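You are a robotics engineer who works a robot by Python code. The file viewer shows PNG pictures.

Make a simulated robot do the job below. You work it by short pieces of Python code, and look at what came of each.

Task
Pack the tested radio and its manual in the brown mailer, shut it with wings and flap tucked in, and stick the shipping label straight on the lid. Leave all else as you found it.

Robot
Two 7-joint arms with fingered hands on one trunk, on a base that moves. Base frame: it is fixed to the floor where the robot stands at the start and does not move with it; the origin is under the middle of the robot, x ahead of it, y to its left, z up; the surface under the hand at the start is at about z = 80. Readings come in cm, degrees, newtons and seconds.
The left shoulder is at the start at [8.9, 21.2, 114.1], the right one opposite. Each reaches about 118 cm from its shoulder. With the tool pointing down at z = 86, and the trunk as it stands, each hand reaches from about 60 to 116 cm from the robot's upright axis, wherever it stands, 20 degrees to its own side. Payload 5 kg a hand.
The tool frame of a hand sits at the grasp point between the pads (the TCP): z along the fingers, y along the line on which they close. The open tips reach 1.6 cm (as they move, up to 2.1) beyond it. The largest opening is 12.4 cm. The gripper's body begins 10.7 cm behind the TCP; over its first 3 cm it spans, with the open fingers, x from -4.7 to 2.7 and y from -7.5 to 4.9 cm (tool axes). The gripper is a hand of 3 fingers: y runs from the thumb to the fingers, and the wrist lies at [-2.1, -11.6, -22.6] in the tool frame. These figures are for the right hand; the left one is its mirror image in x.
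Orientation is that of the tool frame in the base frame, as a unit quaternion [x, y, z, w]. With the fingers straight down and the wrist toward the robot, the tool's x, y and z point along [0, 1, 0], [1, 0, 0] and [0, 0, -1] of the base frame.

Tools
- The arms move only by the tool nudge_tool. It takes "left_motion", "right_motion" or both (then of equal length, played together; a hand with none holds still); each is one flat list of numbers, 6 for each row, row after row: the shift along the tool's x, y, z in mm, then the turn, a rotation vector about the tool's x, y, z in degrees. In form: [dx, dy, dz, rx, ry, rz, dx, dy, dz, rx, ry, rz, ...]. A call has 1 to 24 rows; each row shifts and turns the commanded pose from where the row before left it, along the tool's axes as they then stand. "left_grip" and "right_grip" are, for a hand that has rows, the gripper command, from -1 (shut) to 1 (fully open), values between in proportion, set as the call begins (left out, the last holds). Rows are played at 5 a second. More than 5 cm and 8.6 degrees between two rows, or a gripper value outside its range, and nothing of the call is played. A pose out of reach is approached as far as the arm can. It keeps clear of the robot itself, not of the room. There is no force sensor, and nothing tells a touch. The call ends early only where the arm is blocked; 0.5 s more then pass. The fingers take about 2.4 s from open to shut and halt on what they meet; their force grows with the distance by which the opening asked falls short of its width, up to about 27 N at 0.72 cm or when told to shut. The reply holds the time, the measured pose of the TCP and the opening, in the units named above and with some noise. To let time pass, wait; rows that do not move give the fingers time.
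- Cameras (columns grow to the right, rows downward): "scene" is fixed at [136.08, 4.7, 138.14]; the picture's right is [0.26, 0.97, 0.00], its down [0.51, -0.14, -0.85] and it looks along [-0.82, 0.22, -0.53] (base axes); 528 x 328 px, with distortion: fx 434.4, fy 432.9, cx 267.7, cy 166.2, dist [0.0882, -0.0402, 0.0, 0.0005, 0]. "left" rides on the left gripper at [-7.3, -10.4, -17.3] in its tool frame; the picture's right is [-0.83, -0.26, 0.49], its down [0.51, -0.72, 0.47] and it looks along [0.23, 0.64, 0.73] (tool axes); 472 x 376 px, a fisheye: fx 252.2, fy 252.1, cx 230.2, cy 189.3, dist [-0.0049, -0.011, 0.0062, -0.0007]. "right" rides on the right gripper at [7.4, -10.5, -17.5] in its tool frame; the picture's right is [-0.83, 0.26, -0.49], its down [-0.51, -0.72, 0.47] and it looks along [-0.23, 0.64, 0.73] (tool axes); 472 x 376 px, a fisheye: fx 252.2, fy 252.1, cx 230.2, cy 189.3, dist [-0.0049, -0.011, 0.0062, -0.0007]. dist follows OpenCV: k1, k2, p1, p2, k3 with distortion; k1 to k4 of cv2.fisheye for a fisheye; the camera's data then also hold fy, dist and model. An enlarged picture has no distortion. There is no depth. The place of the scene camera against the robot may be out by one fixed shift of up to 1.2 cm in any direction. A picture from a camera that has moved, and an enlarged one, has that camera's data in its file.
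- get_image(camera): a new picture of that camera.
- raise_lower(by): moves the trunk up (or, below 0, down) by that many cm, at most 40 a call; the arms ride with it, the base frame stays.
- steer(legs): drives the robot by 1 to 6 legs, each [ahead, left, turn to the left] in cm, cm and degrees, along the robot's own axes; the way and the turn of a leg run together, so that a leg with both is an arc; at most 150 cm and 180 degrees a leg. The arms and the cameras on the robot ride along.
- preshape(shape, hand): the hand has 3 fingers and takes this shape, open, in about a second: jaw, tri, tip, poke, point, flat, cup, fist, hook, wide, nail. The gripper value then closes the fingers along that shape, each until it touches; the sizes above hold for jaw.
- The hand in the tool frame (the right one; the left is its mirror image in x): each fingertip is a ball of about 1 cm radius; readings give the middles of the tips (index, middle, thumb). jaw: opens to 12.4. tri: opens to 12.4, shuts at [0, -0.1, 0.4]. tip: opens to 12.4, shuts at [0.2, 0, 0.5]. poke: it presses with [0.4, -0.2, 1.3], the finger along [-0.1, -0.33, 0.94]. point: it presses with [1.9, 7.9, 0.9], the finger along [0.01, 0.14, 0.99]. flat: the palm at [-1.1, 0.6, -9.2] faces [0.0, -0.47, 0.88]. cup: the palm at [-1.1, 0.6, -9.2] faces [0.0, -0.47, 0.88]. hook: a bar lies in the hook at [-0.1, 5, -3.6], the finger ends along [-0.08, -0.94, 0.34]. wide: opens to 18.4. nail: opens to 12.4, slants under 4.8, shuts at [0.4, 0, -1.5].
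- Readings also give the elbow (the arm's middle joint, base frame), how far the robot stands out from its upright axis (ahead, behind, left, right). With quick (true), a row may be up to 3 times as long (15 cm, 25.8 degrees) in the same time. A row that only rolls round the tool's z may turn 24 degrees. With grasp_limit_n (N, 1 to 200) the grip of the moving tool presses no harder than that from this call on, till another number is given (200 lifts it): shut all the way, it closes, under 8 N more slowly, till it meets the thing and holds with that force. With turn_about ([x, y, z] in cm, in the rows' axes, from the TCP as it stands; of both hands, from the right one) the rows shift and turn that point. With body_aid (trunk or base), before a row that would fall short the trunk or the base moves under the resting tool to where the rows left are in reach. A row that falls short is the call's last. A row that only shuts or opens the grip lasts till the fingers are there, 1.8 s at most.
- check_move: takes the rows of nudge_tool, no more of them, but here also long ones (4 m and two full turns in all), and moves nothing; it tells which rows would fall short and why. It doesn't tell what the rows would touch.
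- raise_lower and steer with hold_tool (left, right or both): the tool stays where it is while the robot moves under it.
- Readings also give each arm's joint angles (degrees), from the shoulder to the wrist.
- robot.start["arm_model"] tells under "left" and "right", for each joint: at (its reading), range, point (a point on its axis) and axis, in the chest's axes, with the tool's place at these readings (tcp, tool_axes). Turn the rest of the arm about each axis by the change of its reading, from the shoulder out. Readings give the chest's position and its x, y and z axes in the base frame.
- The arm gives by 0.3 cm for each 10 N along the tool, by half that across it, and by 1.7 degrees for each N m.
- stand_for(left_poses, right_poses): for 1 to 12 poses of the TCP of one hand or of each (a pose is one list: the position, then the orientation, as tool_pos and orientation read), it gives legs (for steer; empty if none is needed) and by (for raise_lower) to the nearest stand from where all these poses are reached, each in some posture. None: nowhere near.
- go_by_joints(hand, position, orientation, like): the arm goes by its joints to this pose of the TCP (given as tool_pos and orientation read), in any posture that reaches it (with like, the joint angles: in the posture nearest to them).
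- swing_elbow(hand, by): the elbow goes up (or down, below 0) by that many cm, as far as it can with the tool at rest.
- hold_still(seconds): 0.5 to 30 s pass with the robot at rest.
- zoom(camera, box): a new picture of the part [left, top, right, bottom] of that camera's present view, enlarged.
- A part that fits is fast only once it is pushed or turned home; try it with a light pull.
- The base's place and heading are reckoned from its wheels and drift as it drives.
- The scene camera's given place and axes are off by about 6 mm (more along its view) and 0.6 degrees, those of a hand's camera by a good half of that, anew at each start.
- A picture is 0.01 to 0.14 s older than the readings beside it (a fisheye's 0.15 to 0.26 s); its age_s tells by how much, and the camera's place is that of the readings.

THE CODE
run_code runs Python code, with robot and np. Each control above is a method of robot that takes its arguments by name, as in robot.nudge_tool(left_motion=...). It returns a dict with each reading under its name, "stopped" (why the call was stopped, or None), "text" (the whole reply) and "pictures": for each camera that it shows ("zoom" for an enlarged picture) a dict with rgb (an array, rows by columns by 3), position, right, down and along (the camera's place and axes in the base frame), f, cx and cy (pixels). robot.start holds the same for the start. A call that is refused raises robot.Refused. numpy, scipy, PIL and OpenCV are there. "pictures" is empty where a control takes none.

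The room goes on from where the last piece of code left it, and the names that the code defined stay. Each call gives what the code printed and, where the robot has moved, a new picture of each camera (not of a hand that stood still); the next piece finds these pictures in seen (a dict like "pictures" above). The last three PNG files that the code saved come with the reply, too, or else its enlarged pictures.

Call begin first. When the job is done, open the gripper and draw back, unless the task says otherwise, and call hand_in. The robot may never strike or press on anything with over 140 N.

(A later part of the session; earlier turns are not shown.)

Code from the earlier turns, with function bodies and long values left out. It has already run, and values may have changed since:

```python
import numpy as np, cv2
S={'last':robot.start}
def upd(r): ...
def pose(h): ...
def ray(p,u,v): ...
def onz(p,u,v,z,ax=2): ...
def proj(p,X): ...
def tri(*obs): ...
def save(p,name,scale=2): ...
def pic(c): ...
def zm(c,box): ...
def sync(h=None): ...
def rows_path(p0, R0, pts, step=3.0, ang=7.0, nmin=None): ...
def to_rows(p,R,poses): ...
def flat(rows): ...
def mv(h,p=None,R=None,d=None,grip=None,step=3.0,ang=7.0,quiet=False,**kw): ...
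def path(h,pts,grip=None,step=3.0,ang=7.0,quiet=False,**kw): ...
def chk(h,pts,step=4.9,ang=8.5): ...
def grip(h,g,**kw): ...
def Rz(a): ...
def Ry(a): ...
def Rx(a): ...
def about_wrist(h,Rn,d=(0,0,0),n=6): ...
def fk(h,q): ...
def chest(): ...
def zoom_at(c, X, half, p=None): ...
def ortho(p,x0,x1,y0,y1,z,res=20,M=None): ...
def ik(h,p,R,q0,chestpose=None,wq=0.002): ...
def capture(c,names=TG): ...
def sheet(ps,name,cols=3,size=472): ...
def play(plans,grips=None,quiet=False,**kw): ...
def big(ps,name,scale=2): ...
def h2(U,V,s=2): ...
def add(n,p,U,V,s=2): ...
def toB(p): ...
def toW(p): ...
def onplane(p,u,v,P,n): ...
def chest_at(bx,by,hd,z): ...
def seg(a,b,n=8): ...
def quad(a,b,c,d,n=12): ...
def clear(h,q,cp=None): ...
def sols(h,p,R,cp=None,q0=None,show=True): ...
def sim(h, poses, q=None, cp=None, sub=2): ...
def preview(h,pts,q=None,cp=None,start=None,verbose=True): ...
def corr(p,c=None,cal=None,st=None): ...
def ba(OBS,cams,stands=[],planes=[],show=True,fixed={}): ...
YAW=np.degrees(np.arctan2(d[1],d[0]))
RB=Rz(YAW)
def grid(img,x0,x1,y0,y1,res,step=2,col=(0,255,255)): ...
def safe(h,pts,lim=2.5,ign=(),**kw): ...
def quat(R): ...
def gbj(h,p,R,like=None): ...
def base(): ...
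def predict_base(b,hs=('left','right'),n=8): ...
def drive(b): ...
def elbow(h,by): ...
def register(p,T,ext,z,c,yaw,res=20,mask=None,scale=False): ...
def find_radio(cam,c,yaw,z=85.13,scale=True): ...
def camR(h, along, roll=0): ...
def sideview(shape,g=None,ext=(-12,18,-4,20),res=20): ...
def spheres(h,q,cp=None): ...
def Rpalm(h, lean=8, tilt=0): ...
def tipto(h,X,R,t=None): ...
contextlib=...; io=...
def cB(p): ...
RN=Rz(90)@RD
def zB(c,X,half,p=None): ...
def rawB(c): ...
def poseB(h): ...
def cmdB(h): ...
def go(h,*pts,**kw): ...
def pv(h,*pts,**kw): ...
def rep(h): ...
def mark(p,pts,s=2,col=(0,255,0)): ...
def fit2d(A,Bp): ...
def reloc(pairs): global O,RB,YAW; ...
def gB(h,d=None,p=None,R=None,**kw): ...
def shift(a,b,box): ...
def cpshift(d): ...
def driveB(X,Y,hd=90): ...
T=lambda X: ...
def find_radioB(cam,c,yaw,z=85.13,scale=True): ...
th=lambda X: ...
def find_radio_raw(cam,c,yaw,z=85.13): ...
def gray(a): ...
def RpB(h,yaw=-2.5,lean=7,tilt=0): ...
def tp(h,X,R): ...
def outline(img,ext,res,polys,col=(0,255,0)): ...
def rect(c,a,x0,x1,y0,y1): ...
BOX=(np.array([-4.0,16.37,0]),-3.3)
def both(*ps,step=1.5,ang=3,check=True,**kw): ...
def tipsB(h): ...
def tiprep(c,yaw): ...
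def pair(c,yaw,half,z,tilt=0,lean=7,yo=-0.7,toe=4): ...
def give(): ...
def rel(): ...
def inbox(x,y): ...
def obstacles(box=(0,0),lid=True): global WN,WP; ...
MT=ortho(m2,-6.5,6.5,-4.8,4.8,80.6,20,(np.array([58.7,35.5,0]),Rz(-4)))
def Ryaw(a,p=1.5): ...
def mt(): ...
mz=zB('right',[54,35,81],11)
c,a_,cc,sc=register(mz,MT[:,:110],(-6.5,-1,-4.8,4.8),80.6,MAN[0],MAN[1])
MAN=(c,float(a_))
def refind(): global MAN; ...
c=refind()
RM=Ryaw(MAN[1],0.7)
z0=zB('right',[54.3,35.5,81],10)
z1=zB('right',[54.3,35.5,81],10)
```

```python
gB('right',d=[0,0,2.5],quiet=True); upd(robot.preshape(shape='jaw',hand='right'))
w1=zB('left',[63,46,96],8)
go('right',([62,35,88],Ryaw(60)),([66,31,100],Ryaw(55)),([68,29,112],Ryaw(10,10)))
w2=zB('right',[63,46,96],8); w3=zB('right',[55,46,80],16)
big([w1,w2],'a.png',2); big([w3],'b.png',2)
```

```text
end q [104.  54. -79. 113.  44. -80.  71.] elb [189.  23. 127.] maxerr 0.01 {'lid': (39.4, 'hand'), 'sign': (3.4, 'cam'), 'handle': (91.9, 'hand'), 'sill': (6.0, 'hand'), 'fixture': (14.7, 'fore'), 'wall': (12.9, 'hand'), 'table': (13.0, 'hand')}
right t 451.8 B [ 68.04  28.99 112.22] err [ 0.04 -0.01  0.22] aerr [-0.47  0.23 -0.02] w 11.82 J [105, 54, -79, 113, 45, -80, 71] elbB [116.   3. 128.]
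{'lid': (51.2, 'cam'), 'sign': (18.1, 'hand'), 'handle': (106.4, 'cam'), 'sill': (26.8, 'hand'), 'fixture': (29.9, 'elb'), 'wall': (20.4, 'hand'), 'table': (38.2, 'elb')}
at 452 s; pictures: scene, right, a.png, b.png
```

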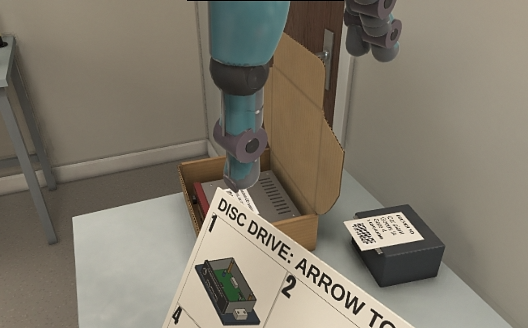

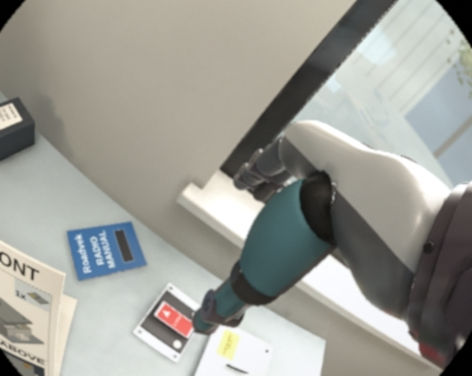

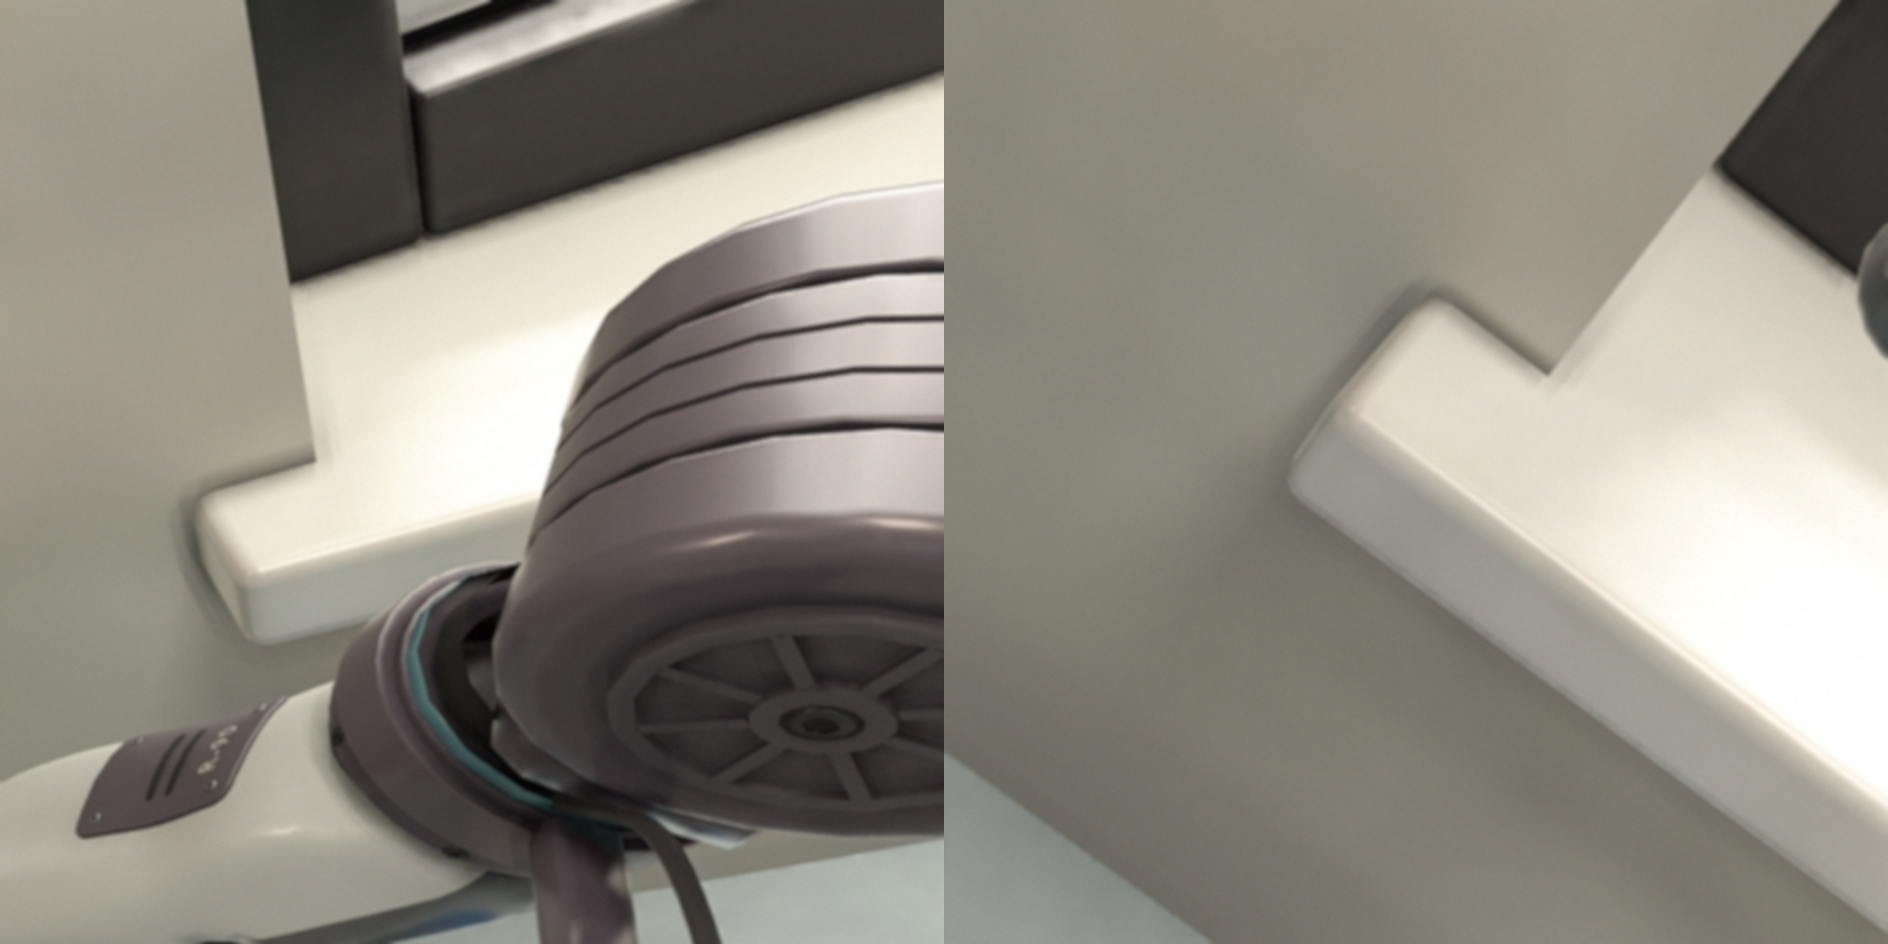

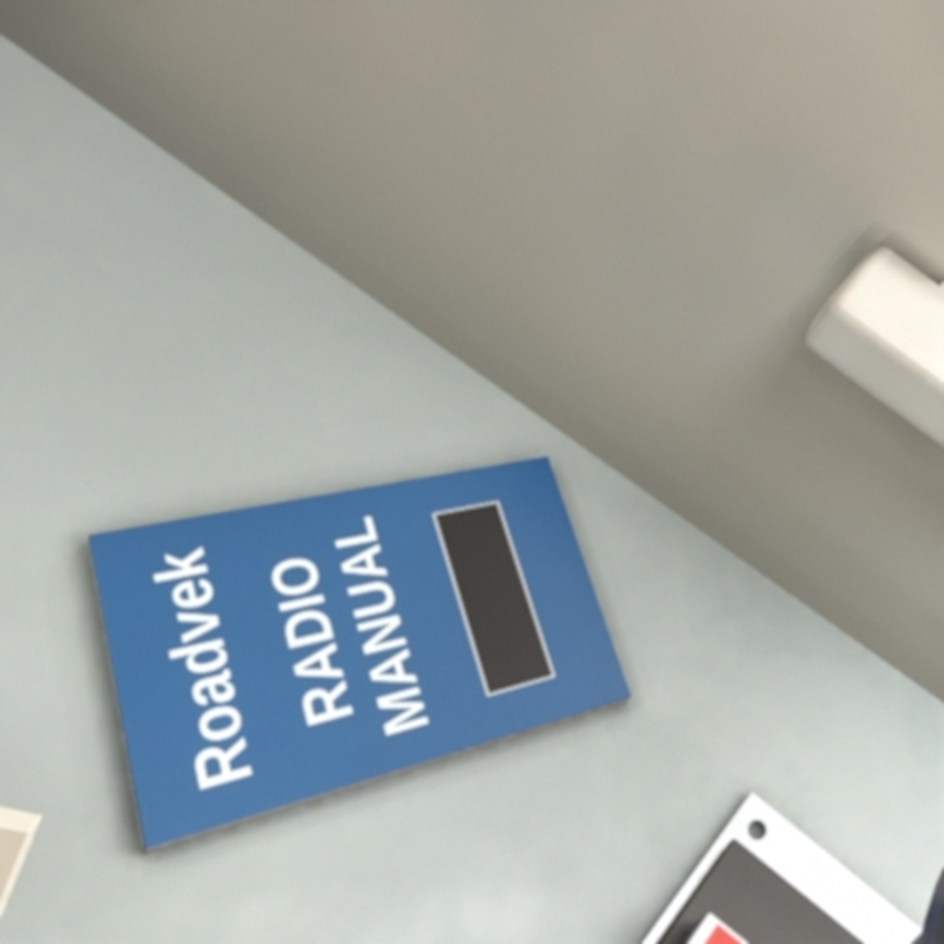

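```python
print('reveal',tri((w1,*h2(316,461)),(w2,*h2(606,376))),'sill front top',tri((w1,*h2(252,572)),(w2,*h2(405,412))),'sill back',tri((w1,*h2(203,495)),(w2,*h2(490,294))))
print('edge',onz(w3,*h2(0,35),80.1),onz(w3,*h2(943,700),80.1))
print('manual',[onz(w3,*h2(*uv),80.6) for uv in [(89,535),(548,458),(630,697),(144,847)]])
```

```text
reveal (array([63.36, 50.88, 94.78]), array([0.09, 0.09])) sill front top (array([60.84, 46.8 , 94.87]), array([0.08, 0.08])) sill back (array([60.67, 50.18, 95.29]), array([0.11, 0.11]))
edge [27.78 46.08 80.1 ] [74.   46.11 80.1 ]
manual [array([46.15, 32.58, 80.6 ]), array([54.9, 44.4, 80.6]), array([63.25, 38.27, 80.6 ]), array([54.54, 26.43, 80.6 ])]
at 452 s; pictures: none, as the robot has not moved
```

```python
WPB=np.array([55,50.7,0]); WNB=np.array([0,1.,0])
_obst=obstacles
def obstacles(box=(0,0),lid=True):
    o=_obst(box,lid); o['sill']=np.concatenate([quad(*[toW(p) for p in [(60.7,46.7,92),(110,46.7,92),(110,46.7,95),(60.7,46.7,95)]],30),quad(*[toW(p) for p in [(60.7,46.7,95),(110,46.7,95),(110,50.7,95),(60.7,50.7,95)]],20)]); return o
OB=obstacles(BOX[0][:2])
driveB(68,-48,112)
def Rroll(a,roll,p=1.0): return Rz(a)@Ry(-roll)@Rx(p)@RN
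st=None;q=None
for pt in [([62,34,104],Ryaw(60)),([58,35,90],Ryaw(58)),([53.6,33.8,81.4],Ryaw(54)),([49,40.6,81.4],Ryaw(90)),([49,47.8,84],Rroll(90,22)),([49,47.8,80.7],Rroll(90,22)),([52,38,98],Rroll(90,22))]:
    q,w=preview('right',[(toW(pt[0]),RB@pt[1])],q=q,start=st,verbose=False); st=(toW(pt[0]),RB@pt[1])
    print(pt[0],q.round(0),round(sim('right',[st],q)[0][1],2),{k:w[k] for k in ('sign','sill','wall','fixture')})
```

```text
base [150.22 -34.3  120.4 ] [86.5, 26.0, 63.7, 66.2]
[62, 34, 104] [101.  57. -81.  98.  83. -53.   2.] 0.0 {'sign': (14.3, 'hand'), 'sill': (20.3, 'hand'), 'wall': (13.1, 'hand'), 'fixture': (28.2, 'elb')}
[58, 35, 90] [ 93.  51. -85.  91.  74. -42.   7.] 0.01 {'sign': (3.6, 'cam'), 'sill': (10.0, 'hand'), 'wall': (12.1, 'hand'), 'fixture': (18.2, 'fore')}
[53.6, 33.8, 81.4] [ 87.  45. -87.  87.  62. -38.  18.] 0.0 {'sign': (2.2, 'cam'), 'sill': (9.8, 'hand'), 'wall': (12.4, 'hand'), 'fixture': (11.0, 'fore')}
[49, 40.6, 81.4] [ 88.  29. -78.  52. 107. -54. -59.] 0.0 {'sign': (4.6, 'cam'), 'sill': (4.2, 'hand'), 'wall': (3.5, 'fore'), 'fixture': (11.9, 'fore')}
[49, 47.8, 84] [ 90.  31. -81.  58.  94. -38. -59.] 0.0 {'sign': (8.3, 'fore'), 'sill': (4.0, 'hand'), 'wall': (3.5, 'hand'), 'fixture': (15.2, 'fore')}
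[49, 47.8, 80.7] [ 88.  30. -81.  54.  95. -36. -62.] 0.0 {'sign': (7.9, 'fore'), 'sill': (3.3, 'hand'), 'wall': (3.5, 'hand'), 'fixture': (13.6, 'fore')}
[52, 38, 98] [ 99.  46. -85.  89.  82. -43. -33.] 0.01 {'sign': (5.6, 'cam'), 'sill': (4.1, 'hand'), 'wall': (5.0, 'hand'), 'fixture': (14.9, 'fore')}
at 456 s; pictures: scene, right, left
```

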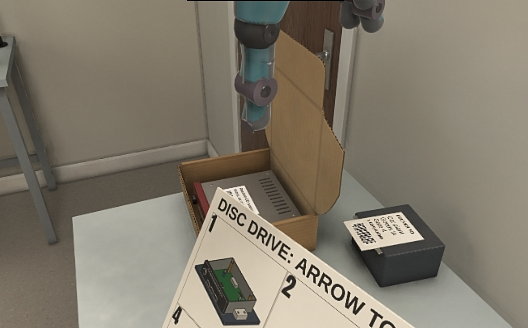

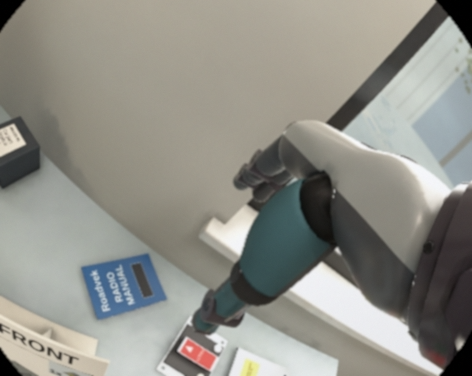

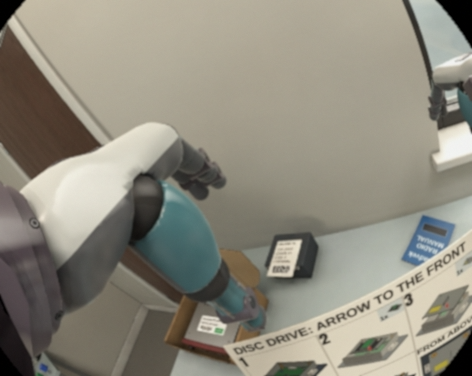

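```python
mz=zB('right',[54.7,35.4,81],11); c,a_,cc,sc=register(mz,MT,(-6.5,6.5,-4.8,4.8),80.6,[54.7,35.4,0],53.8); print(c,a_,cc)
O=toW(c-[54.7,35.4,0]); OB=obstacles(BOX[0][:2]); MAN=(np.array([54.7,35.4,0]),float(a_))
def safe(h,pts,lim=2.5,ign=(),wl=5,**kw):
    q,w=preview(h,pts,verbose=False)
    bad={k:v for k,v in w.items() if v[0]<(lim if k not in('wall','handle') else wl) and k not in ign}
    if bad: raise RuntimeError('too close '+str(bad))
    r=path(h,[(np.array(p,float),R) for p,R in pts],**kw); cl={k:v for k,v in clear(h,r[h+'_joint angles'])[0].items() if v[0]<8}
    if cl: print('  near',cl)
    return r
go('right',([64,35,106],Ryaw(60)),([60,36,90],Ryaw(58)),([56,36,85],Ryaw(54)),grip=0.88)
c=refind()
g0=c+Rz(MAN[1])@np.array([-1.2,0,0])
go('right',([g0[0],g0[1],83],Ryaw(MAN[1],1)),([g0[0],g0[1],81.35],Ryaw(MAN[1],1)),step=0.7,lim=2,ign=('table',)); mt()
grip('right',0.58,grasp_limit_n=3); mt()
go('right',([52.5,37.5,81.35],Ryaw(66,1)),([49,39.5,81.35],Ryaw(90,1)),step=0.7,ang=3,lim=2,wl=3,ign=('table',))
p=rawB('right'); ext=(36,66,26,52)
big([p,grid(ortho(p,*ext,80.6,20),*ext,20)],'a.png',1.5)
```

```text
[54.74 35.25  0.  ] 54.131786 0.9849196896890322
right t 462.7 B [56.03 35.88 85.2 ] err [ 0.03 -0.12  0.2 ] aerr [ 0.01 -0.09  0.02] w 11.67 J [89, 47, -85, 87, 67, -40, 13] elbB [104.   8. 117.]
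  near {'sign': (3.4, 'cam')}
manual [54.79 35.39  0.  ] 54.132835 0.986
right t 466.3 B [54.09 34.25 81.48] err [ 0.01 -0.17  0.13] aerr [ 0.08 -0.03 -0.12] w 11.67 J [87, 45, -86, 86, 63, -39, 17] elbB [102.   8. 116.]
  near {'sign': (3.6, 'cam')}
[[-2.1   6.67 81.11]
 [ 0.31  6.67 81.1 ]
 [-1.35 -7.08 81.09]] 11.67 81.48
right width 9.97 [[0.83, 6.11, 0.51], [-1.63, 6.2, 0.54], [-0.02, -6.14, 0.27]]
[[-2.14  6.   81.09]
 [ 0.32  6.08 81.06]
 [-1.31 -6.26 81.13]] 9.97 81.5
right t 470.3 B [48.98 39.45 81.55] err [-0.02 -0.05  0.2 ] aerr [-0.    0.06 -0.05] w 9.8 J [88, 30, -78, 56, 105, -53, -56] elbB [ 90.  10. 114.]
  near {'sill': (5.0, 'hand'), 'wall': (4.6, 'fore')}
at 470 s; pictures: scene, right, a.png
```

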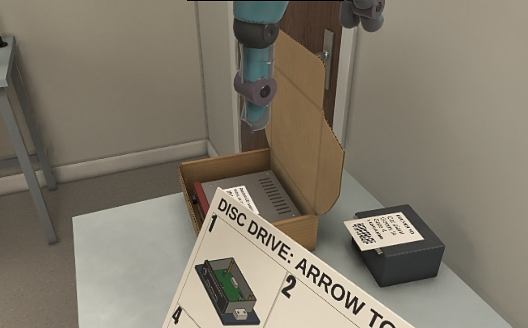

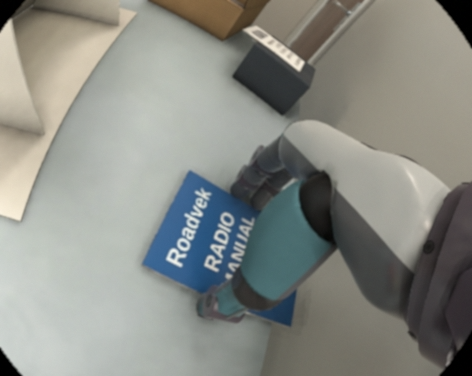

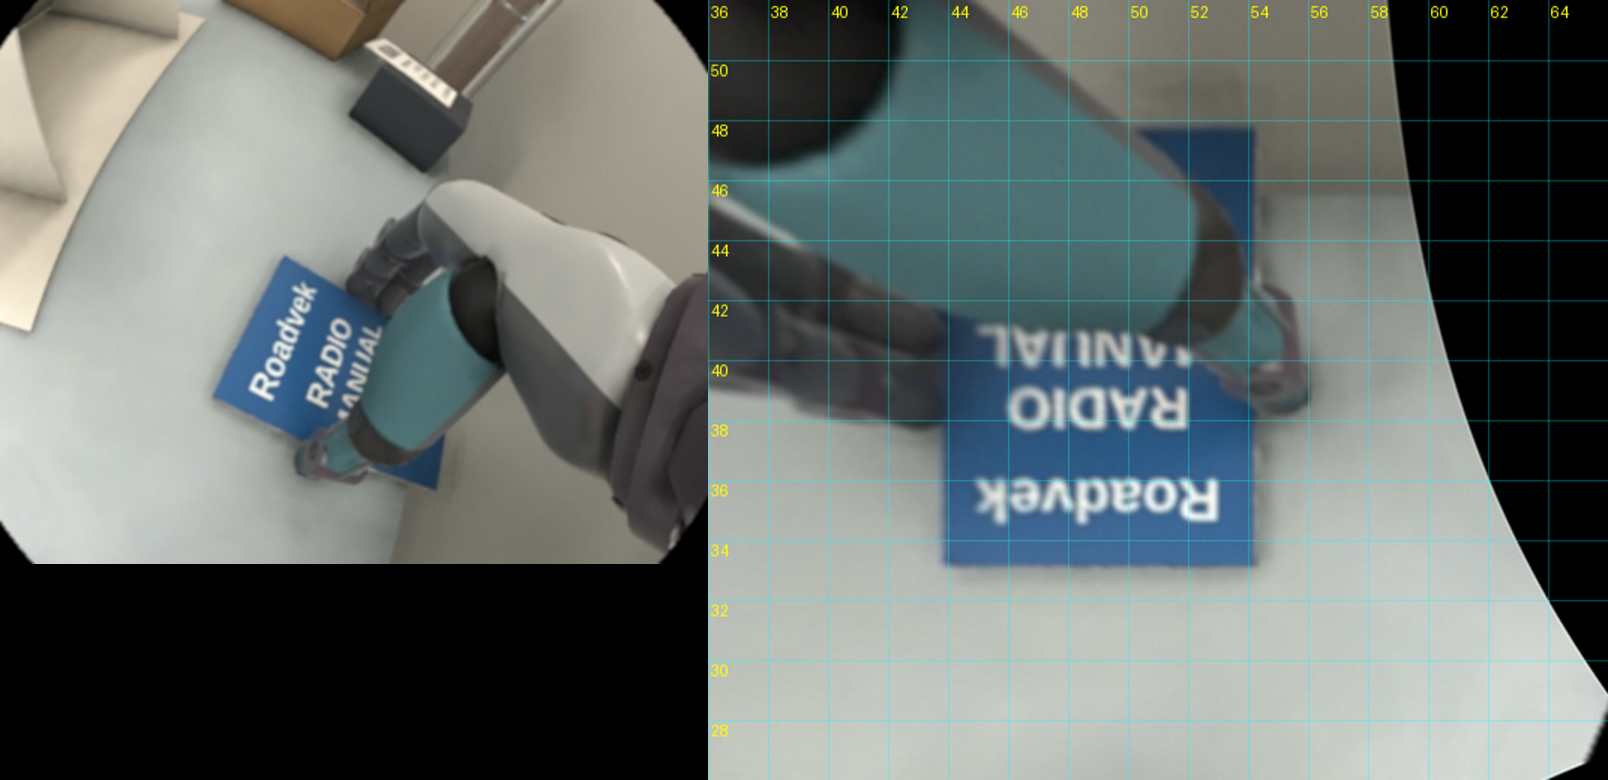

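```python
gB('right',d=[0,0,0.3],quiet=True); grip('right',0.85)
gB('right',p=[49,37,81.6],step=1,quiet=True); gB('right',p=[49,37,81.35],quiet=True)
grip('right',0.58,grasp_limit_n=3)
gB('right',d=[0,2.35,0],step=0.4)
gB('right',d=[0,0,0.3],quiet=True); grip('right',0.9)
gB('right',p=[49,39.3,84],quiet=True); upd(robot.preshape(shape='tip',hand='right'))
go('right',([49,42,84],Rroll(90,22)),wl=3,ign=('table',))
p=rawB('right'); mz=zB('right',[49,43,80.5],10)
big([p,grid(ortho(mz,*ext,80.6,20),*ext,20)],'a.png',1.5)
```

```text
right width 11.63 [[0.94, 6.74, 0.49], [-1.65, 6.74, 0.55], [-0.03, -6.85, 0.4]]
right width 10.05 [[0.9, 6.14, 0.45], [-1.63, 6.05, 0.52], [-0.02, -6.3, 0.29]]
right t 479.0 B [49.15 39.23 81.5 ] err [ 0.15 -0.12  0.15] aerr [-0.18 -0.09 -0.21] w 10.02 J [87, 30, -77, 56, 104, -53, -55] elbB [ 90.  10. 113.]
right width 11.37 [[0.94, 6.74, 0.4], [-1.57, 6.72, 0.34], [-0.03, -7.02, 0.38]]
right t 489.3 B [48.95 41.86 84.03] err [-0.05 -0.14  0.03] aerr [-0.11 -0.01 -0.26] w 11.73 J [90, 37, -84, 72, 84, -35, -44] elbB [ 95.  10. 116.]
  near {'sign': (6.6, 'fore')}
at 490 s; pictures: scene, right, a.png
```

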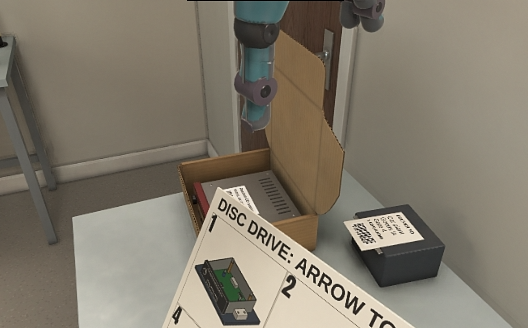

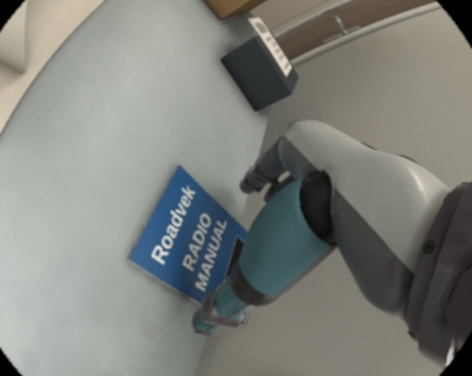

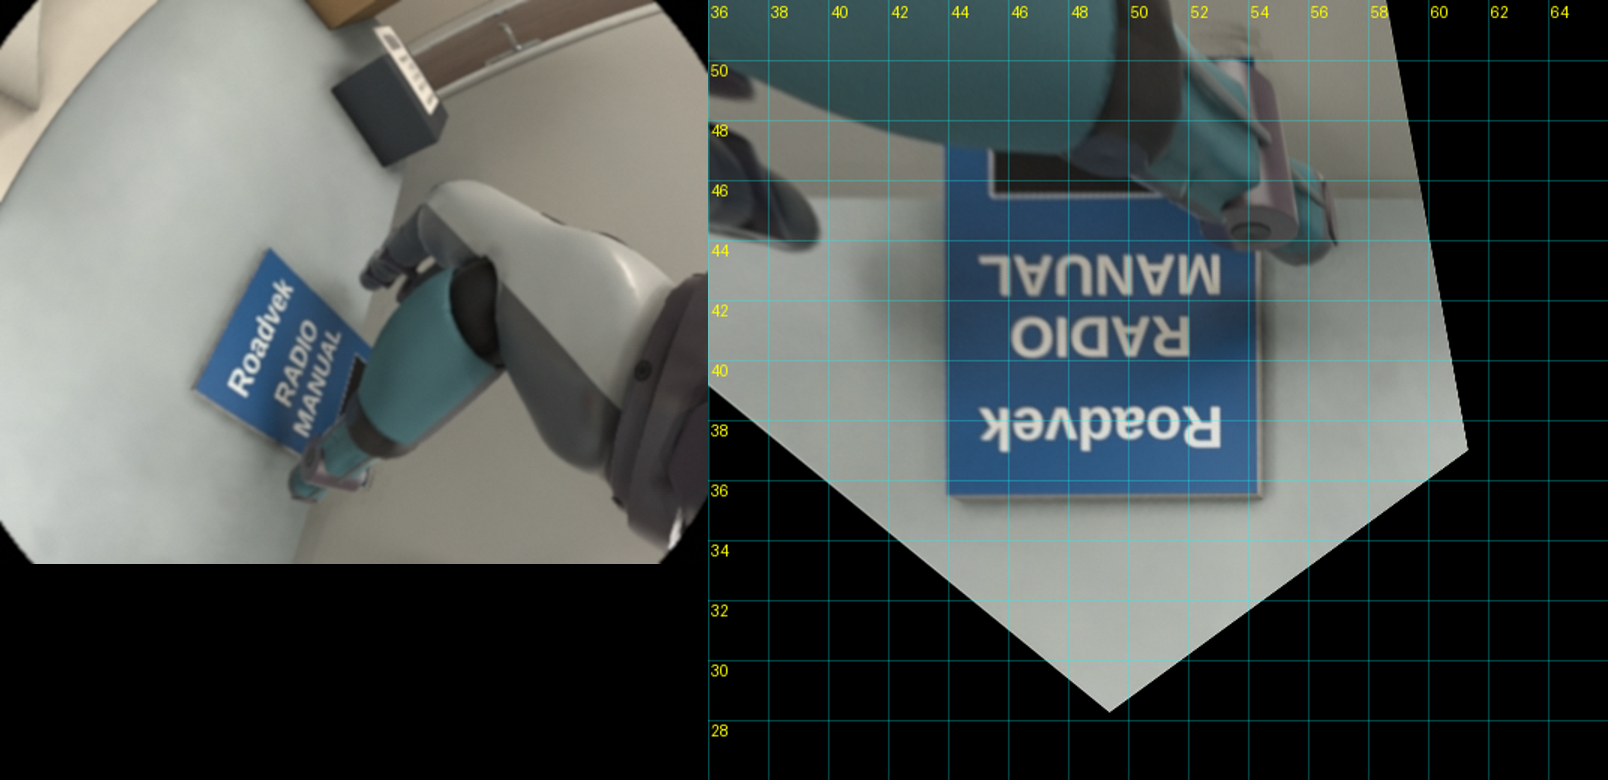

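```python
MAN=(np.array([49.1,42.9,0]),90.)
grip('right',0.9)
go('right',([49.1,47.0,83],Rroll(90,22,0.7)),([49.1,47.1,80.55],Rroll(90,22,0.7)),step=0.8,wl=3,ign=('table',)); mt()
grip('right',0.5,grasp_limit_n=8); upd(robot.hold_still(seconds=0.6)); mt()
z0=zB('right',[49,44,81],10)
gB('right',d=[0,-0.3,2.0],step=0.4,quiet=True); mt()
z1=zB('right',[49,44,81],10)
big([z0,z1],'a.png',1.8)
```

```text
right width 11.27 [[0.0, 6.74, 0.47], [-1.28, -0.33, -5.69], [-0.02, -7.01, 0.31]]
right t 494.8 B [49.24 47.02 80.64] err [ 0.14 -0.08  0.09] aerr [0.05 0.05 0.07] w 11.21 J [87, 31, -81, 57, 93, -36, -60] elbB [ 91.  10. 113.]
  near {'sign': (7.7, 'fore'), 'sill': (3.6, 'hand'), 'wall': (4.3, 'hand'), 'table': (6.9, 'hand')}
[[ 4.26  6.6  80.29]
 [ 3.17 -0.55 86.39]
 [ 4.37 -7.09 80.26]] 11.21 80.64
right width 10.5 [[0.0, 5.97, 0.6], [-1.3, -0.41, -5.82], [-0.17, -6.28, 0.46]]
[[ 4.26  5.62 80.23]
 [ 2.75 -0.74 87.35]
 [ 4.42 -6.48 80.2 ]] 10.49 80.62
[[ 4.11  5.64 82.22]
 [ 2.51 -0.46 89.59]
 [ 4.26 -6.33 82.2 ]] 10.42 82.61
at 499 s; pictures: scene, right, a.png
```

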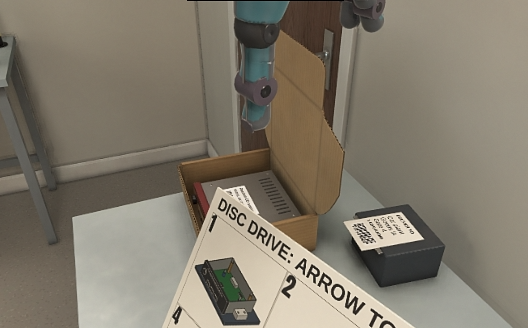

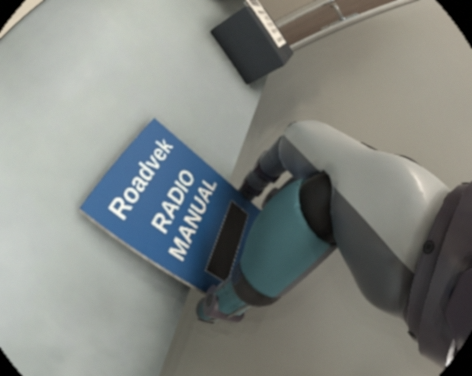

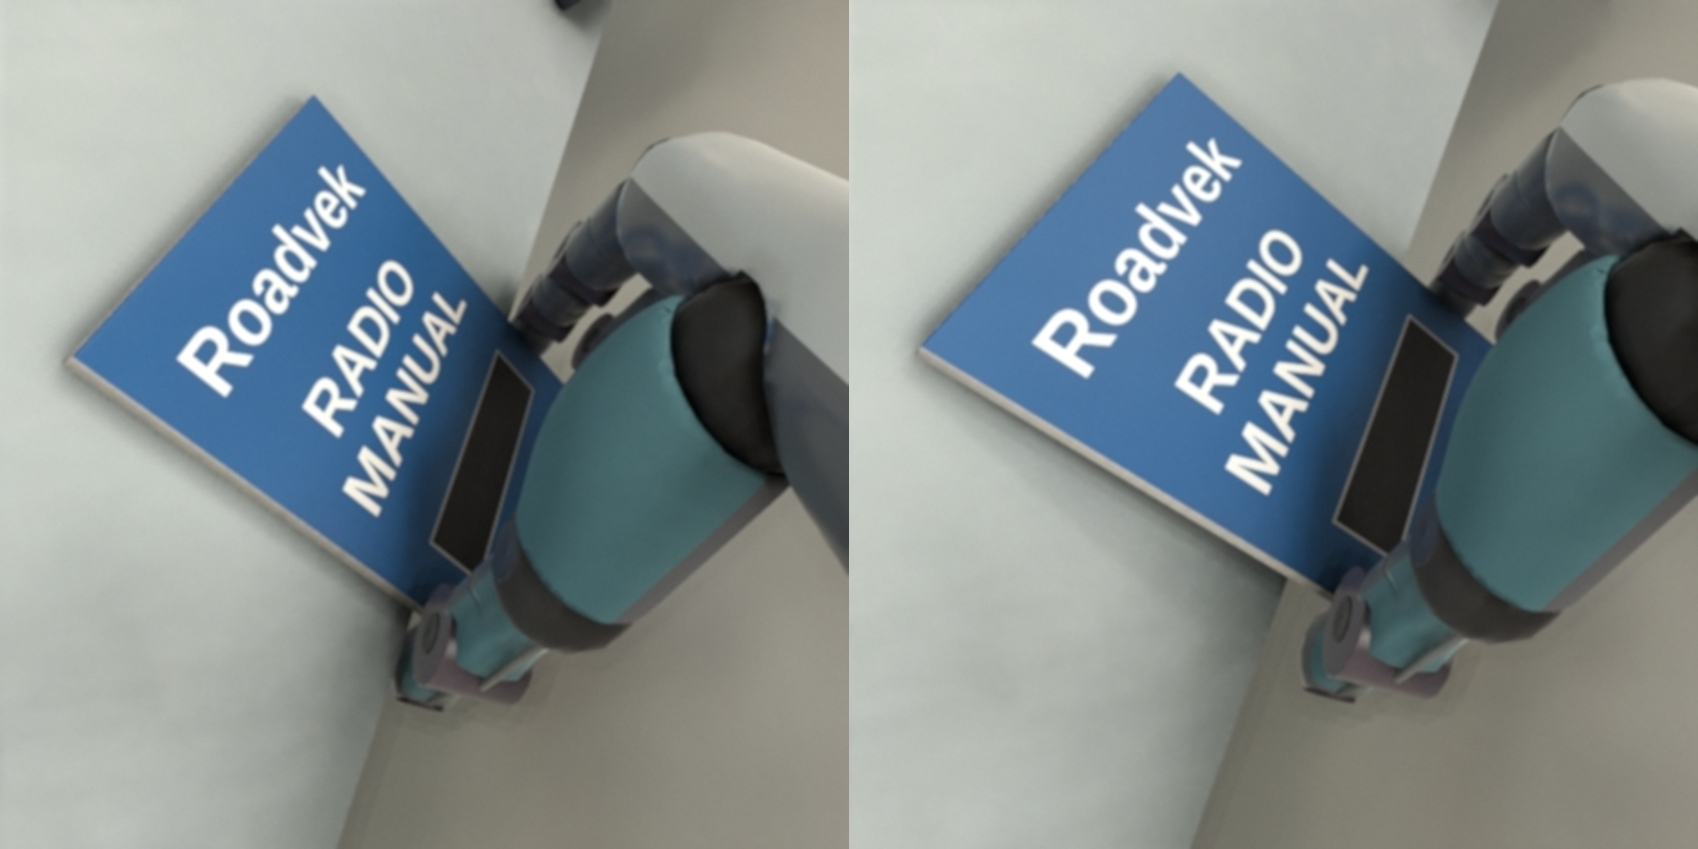

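```python
go('right',([49.5,42,85],Rroll(90,15,0.7)),([51,38,88],Rroll(90,8,0.7)),step=0.7,ang=2,wl=3,ign=('table',)); mt()
z0=pic('right'); z1=zB('left',[51,34,85],13)
big([z0,z1],'a.png',1.6)
```

```text
right t 504.3 B [51.15 37.93 88.11] err [ 0.15 -0.07  0.11] aerr [-0.07 -0.05 -0.24] w 10.4 J [92, 40, -82, 74, 96, -48, -44] elbB [ 98.  10. 117.]
  near {'sign': (7.3, 'cam')}
[[-4.9   3.73 87.67]
 [-4.65 -2.34 95.23]
 [-4.95 -8.28 87.68]] 10.4 88.11
at 505 s; pictures: scene, right, a.png
```

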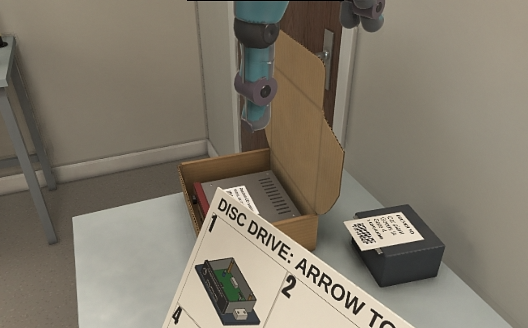

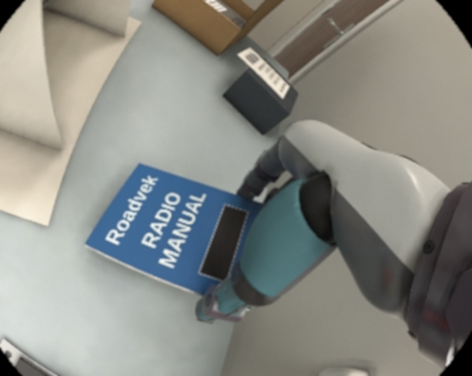

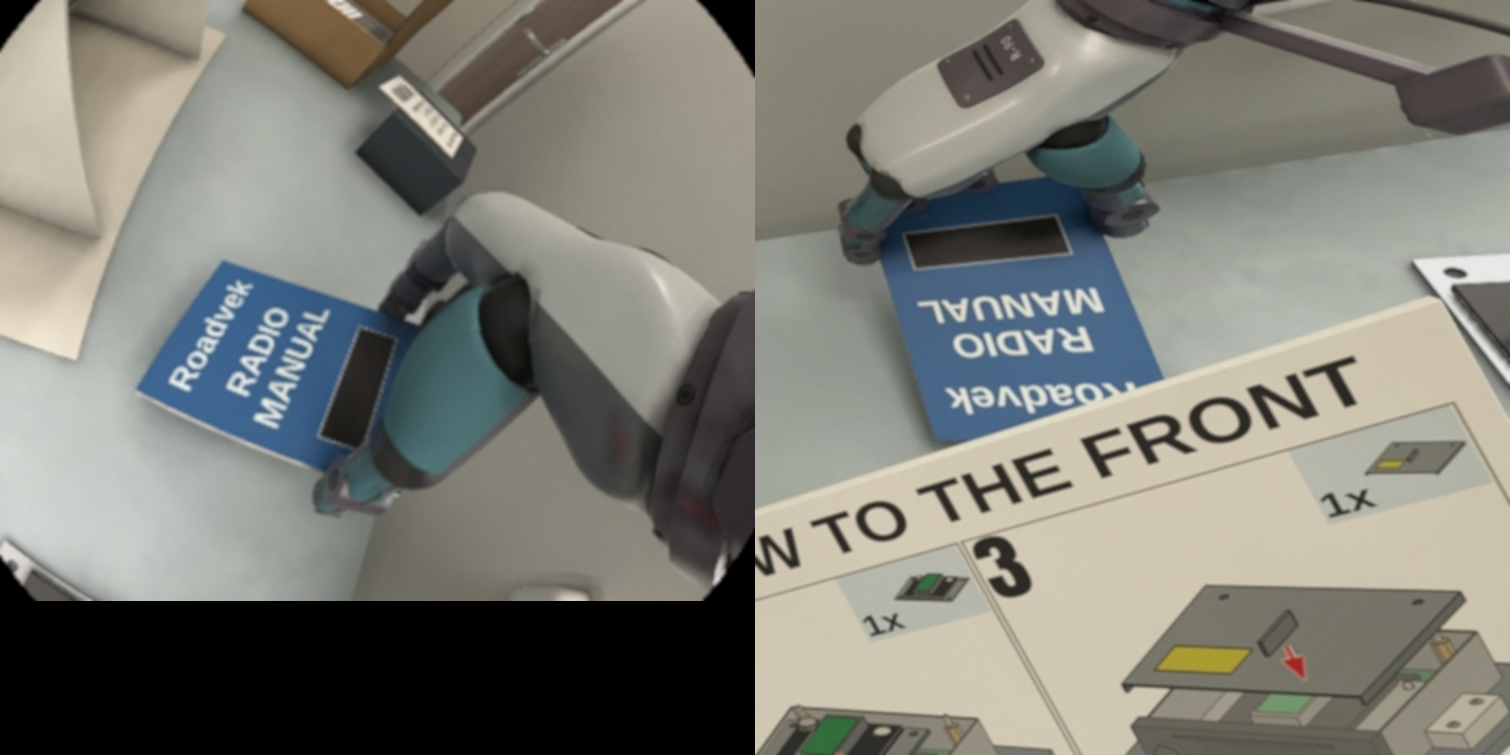

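```python
go('right',([52,38,96],Rroll(90,5,0.7)),step=0.8,ang=2,wl=3); mt()
z0=zB('left',[52,36,93],11)
for i in range(3): upd(robot.hold_still(seconds=4)); print(S['last']['right_gripper_width'],S['last']['right_fingertips'])
z1=zB('left',[52,36,93],11)
big([z0,z1,pic('right')],'a.png',1.3)
```

```text
right t 509.2 B [52.02 37.96 95.92] err [ 0.02 -0.04 -0.08] aerr [ 0.49 -0.04 -0.07] w 10.29 J [96, 41, -80, 76, 99, -55, -42] elbB [ 99.  11. 121.]
[[ -4.91   2.86  95.48]
 [ -4.32  -3.21 103.02]
 [ -4.76  -9.22  95.48]] 10.29 95.92
10.21 [[0.02, 5.77, 0.51], [-1.3, -0.21, -7.01], [-0.15, -6.3, 0.38]]
10.21 [[0.02, 5.77, 0.51], [-1.3, -0.21, -7.01], [-0.15, -6.3, 0.38]]
10.38 [[0.02, 5.77, 0.51], [-1.3, -0.21, -7.01], [-0.15, -6.3, 0.38]]
at 522 s; pictures: scene, right, a.png
```

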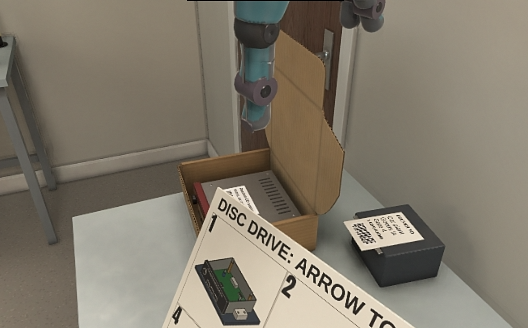

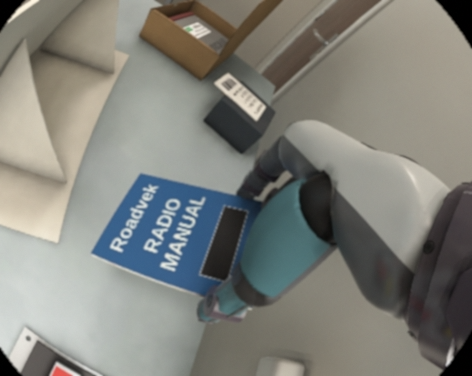

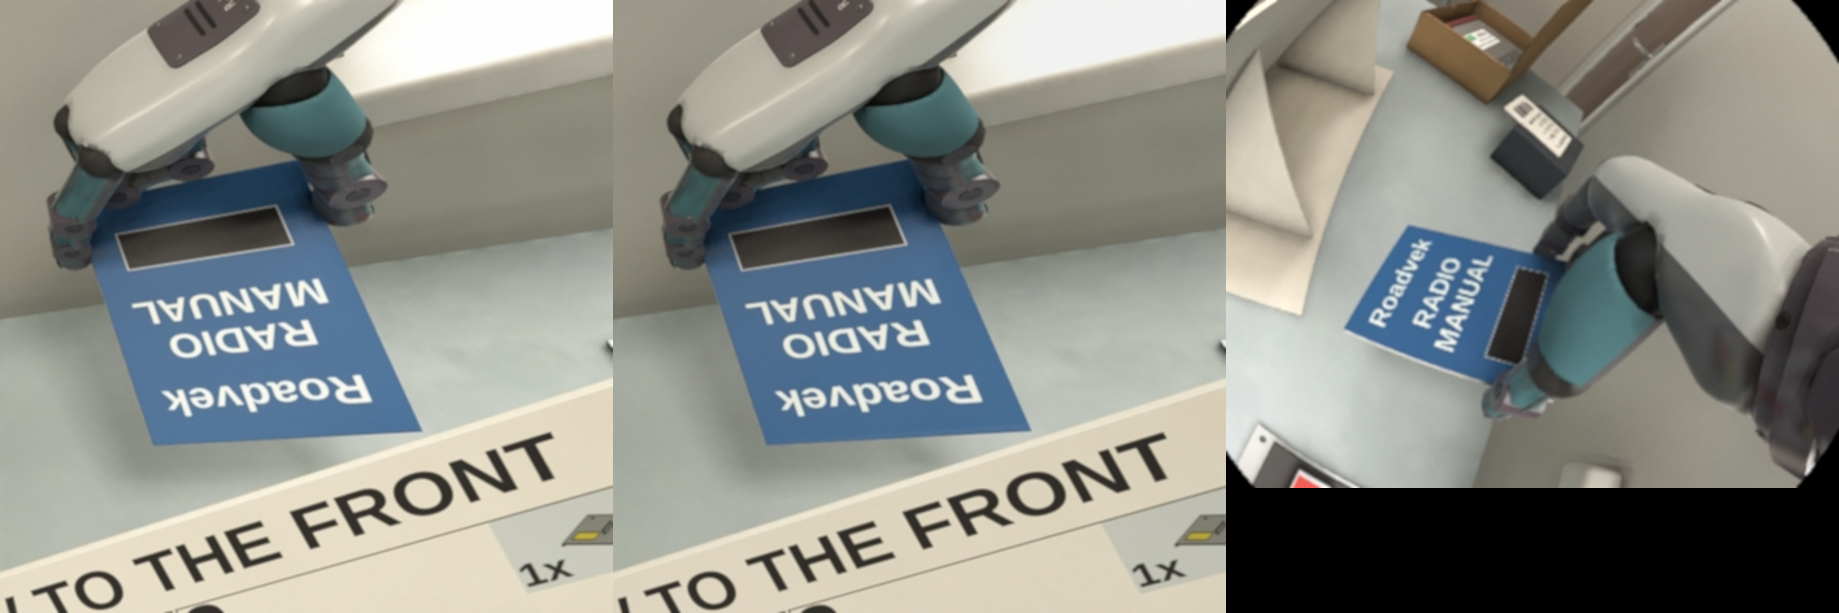

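```python
go('right',([55,37,108],Rroll(90,5,0.7)),([58,31,122],Rroll(70,5,0.7)),([58,19,126],Rroll(22,5,8)),step=1.5,ang=4)
print(S['last']['right_gripper_width']); rep('left')
for b in [(66,-62,100),(50,-70,90),(-12,-72,90)]:
    w=toW([b[0],b[1],0]); 
    with contextlib.redirect_stdout(io.StringIO()): wv=predict_base([w[0],w[1],YAW+b[2]],n=10)
    m=min(v[0] for v in wv.values()); print(m)
    if m<6 or S['last']['right_gripper_width']<9.9: break
    driveB(*b)
rep('left');rep('right')
```

```text
right t 531.4 B [ 57.95  19.06 126.21] err [-0.05  0.06  0.21] aerr [ 0.28 -0.14  0.33] w 10.16 J [124, 52, -82, 125, 63, -90, 68] elbB [107.   7. 139.]
10.16
left t 531.4 B [ 31.09  11.09 126.37] err [-0.01  0.17  0.45] aerr [ 0.11  0.03 -0.11] w 11.7 J [110, 49, -70, 128, 46, -92, 73] elbB [  2. -32. 131.]
27.5
base [150.35 -48.56 108.7 ] [76.9, 26.0, 63.7, 64.9]
29.4
base [135.1  -58.69  98.1 ] [76.9, 26.0, 63.6, 65.0]
28.8
base [ 74.08 -69.64  98.5 ] [76.9, 26.0, 63.6, 64.9]
left t 543.7 B [-24.76  -3.85 126.11] err [0. 0. 0.] aerr [0. 0. 0.] w 11.7 J [110, 49, -70, 128, 46, -92, 73] elbB [-67. -33. 131.]
right t 543.7 B [  3.26  -6.53 125.9 ] err [0. 0. 0.] aerr [0. 0. 0.] w 10.15 J [124, 52, -82, 125, 63, -90, 68] elbB [ 44. -36. 138.]
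at 544 s; pictures: scene, right, left
```

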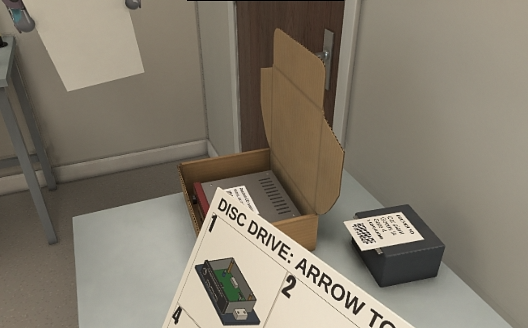

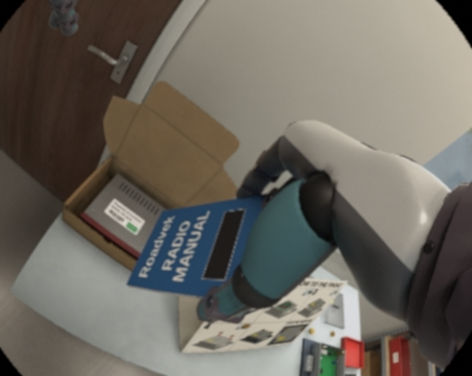

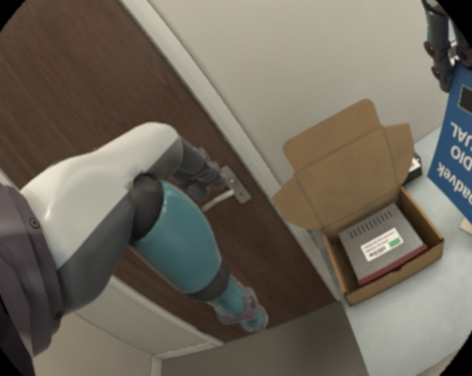

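```python
RIN=inbox(0,1.55)
cl,yl,zl=find_radioB('left',RIN,-3.3,85.45); cr,yr,zr=find_radioB('right',RIN,-3.3,85.45)
p=rawB('right'); l=rawB('left'); s_=rawB('scene')
big([zB('right',[-2,-6.5,121],12),zB('scene',[-2,-6.5,121],12)],'a.png',1.7)
```

```text
radio left [-5.84 16.61  0.  ] -2.79 0.987 [0.9990000128746033, 1.0010000467300415]
radio right [-5.48 16.75  0.  ] -3.18 0.992 [1.0010000467300415, 1.0010000467300415]
at 547 s; pictures: a.png
```

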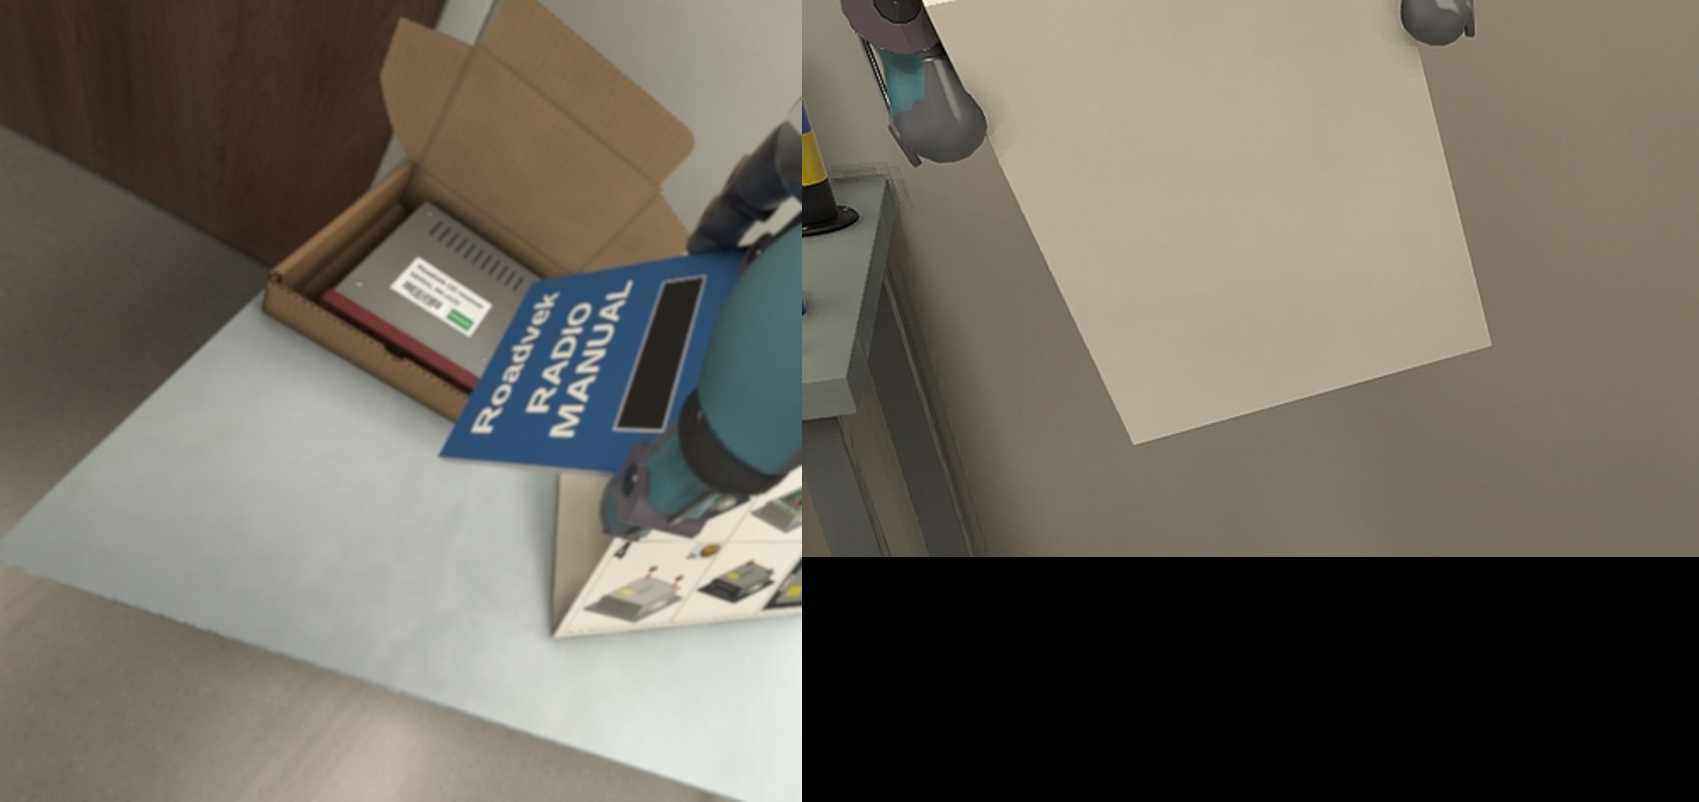

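```python
def reloc_pose(true_c,true_a,meas_c,meas_a):
    global O,RB,YAW,OB
    th=meas_a-true_a; t=np.array(meas_c)-Rz(th)@np.array(true_c); t[2]=0
    O=toW(t); YAW+=float(th); RB=Rz(YAW)
reloc_pose(RIN,-3.3,(cl+cr)/2,(yl+yr)/2); OB=obstacles(BOX[0][:2])
p=rawB('right'); P_,R_=poseB('right')
for uv,y in (((164,211),4.95),((127,285),-5.5)):
    X_=onplane(p,*uv,P_+R_[:,1]*y,R_[:,1]); t=(X_-P_)@R_; print(t,np.degrees(np.arctan2(t[2]-0.45,t[0])),np.hypot(t[0],t[2]-0.45))
```

```text
[ 5.92  4.95 10.09] 58.460586241330745 11.310814040397776
[ 5.98 -5.5   9.85] 57.50930312558655 11.141221021896559
at 549 s; pictures: none, as the robot has not moved
```

```python
RL_=Rroll(-3.3,0,0.7)
def arc(th,dz=0):
    b=inbox(-7.3+11.5*np.cos(np.radians(th)),1.5); return (np.array([b[0],b[1],85.7+11.5*np.sin(np.radians(th))+0.45+dz]),RL_)
go('right',([-2,8,115],RL_),arc(58,8),arc(58,0.8),step=1.5,ang=4)
z0=zB('left',[-4,17,90],14)
go('right',*[arc(t) for t in (57,50,42,34,26,18)],step=0.6)
z1=zB('left',[-4,17,88],14); print(S['last']['right_gripper_width'])
big([z0,z1,pic('right')],'a.png',1.3)
```

```text
right t 557.8 B [-5.   17.88 96.89] err [ 0.12 -0.06  0.19] aerr [ 0.11  0.07 -0.26] w 10.23 J [103, 28, -91, 83, 49, -66, 67] elbB [ 30. -23. 124.]
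  near {'lid': (4.4, 'hand')}
right t 561.8 B [-0.29 17.53 89.82] err [-0.01 -0.13  0.12] aerr [ 0.11  0.07 -0.26] w 10.12 J [99, 32, -93, 82, 46, -60, 67] elbB [ 33. -25. 121.]
  near {'lid': (4.7, 'hand'), 'sign': (5.4, 'fore')}
10.12
at 562 s; pictures: scene, right, a.png
```

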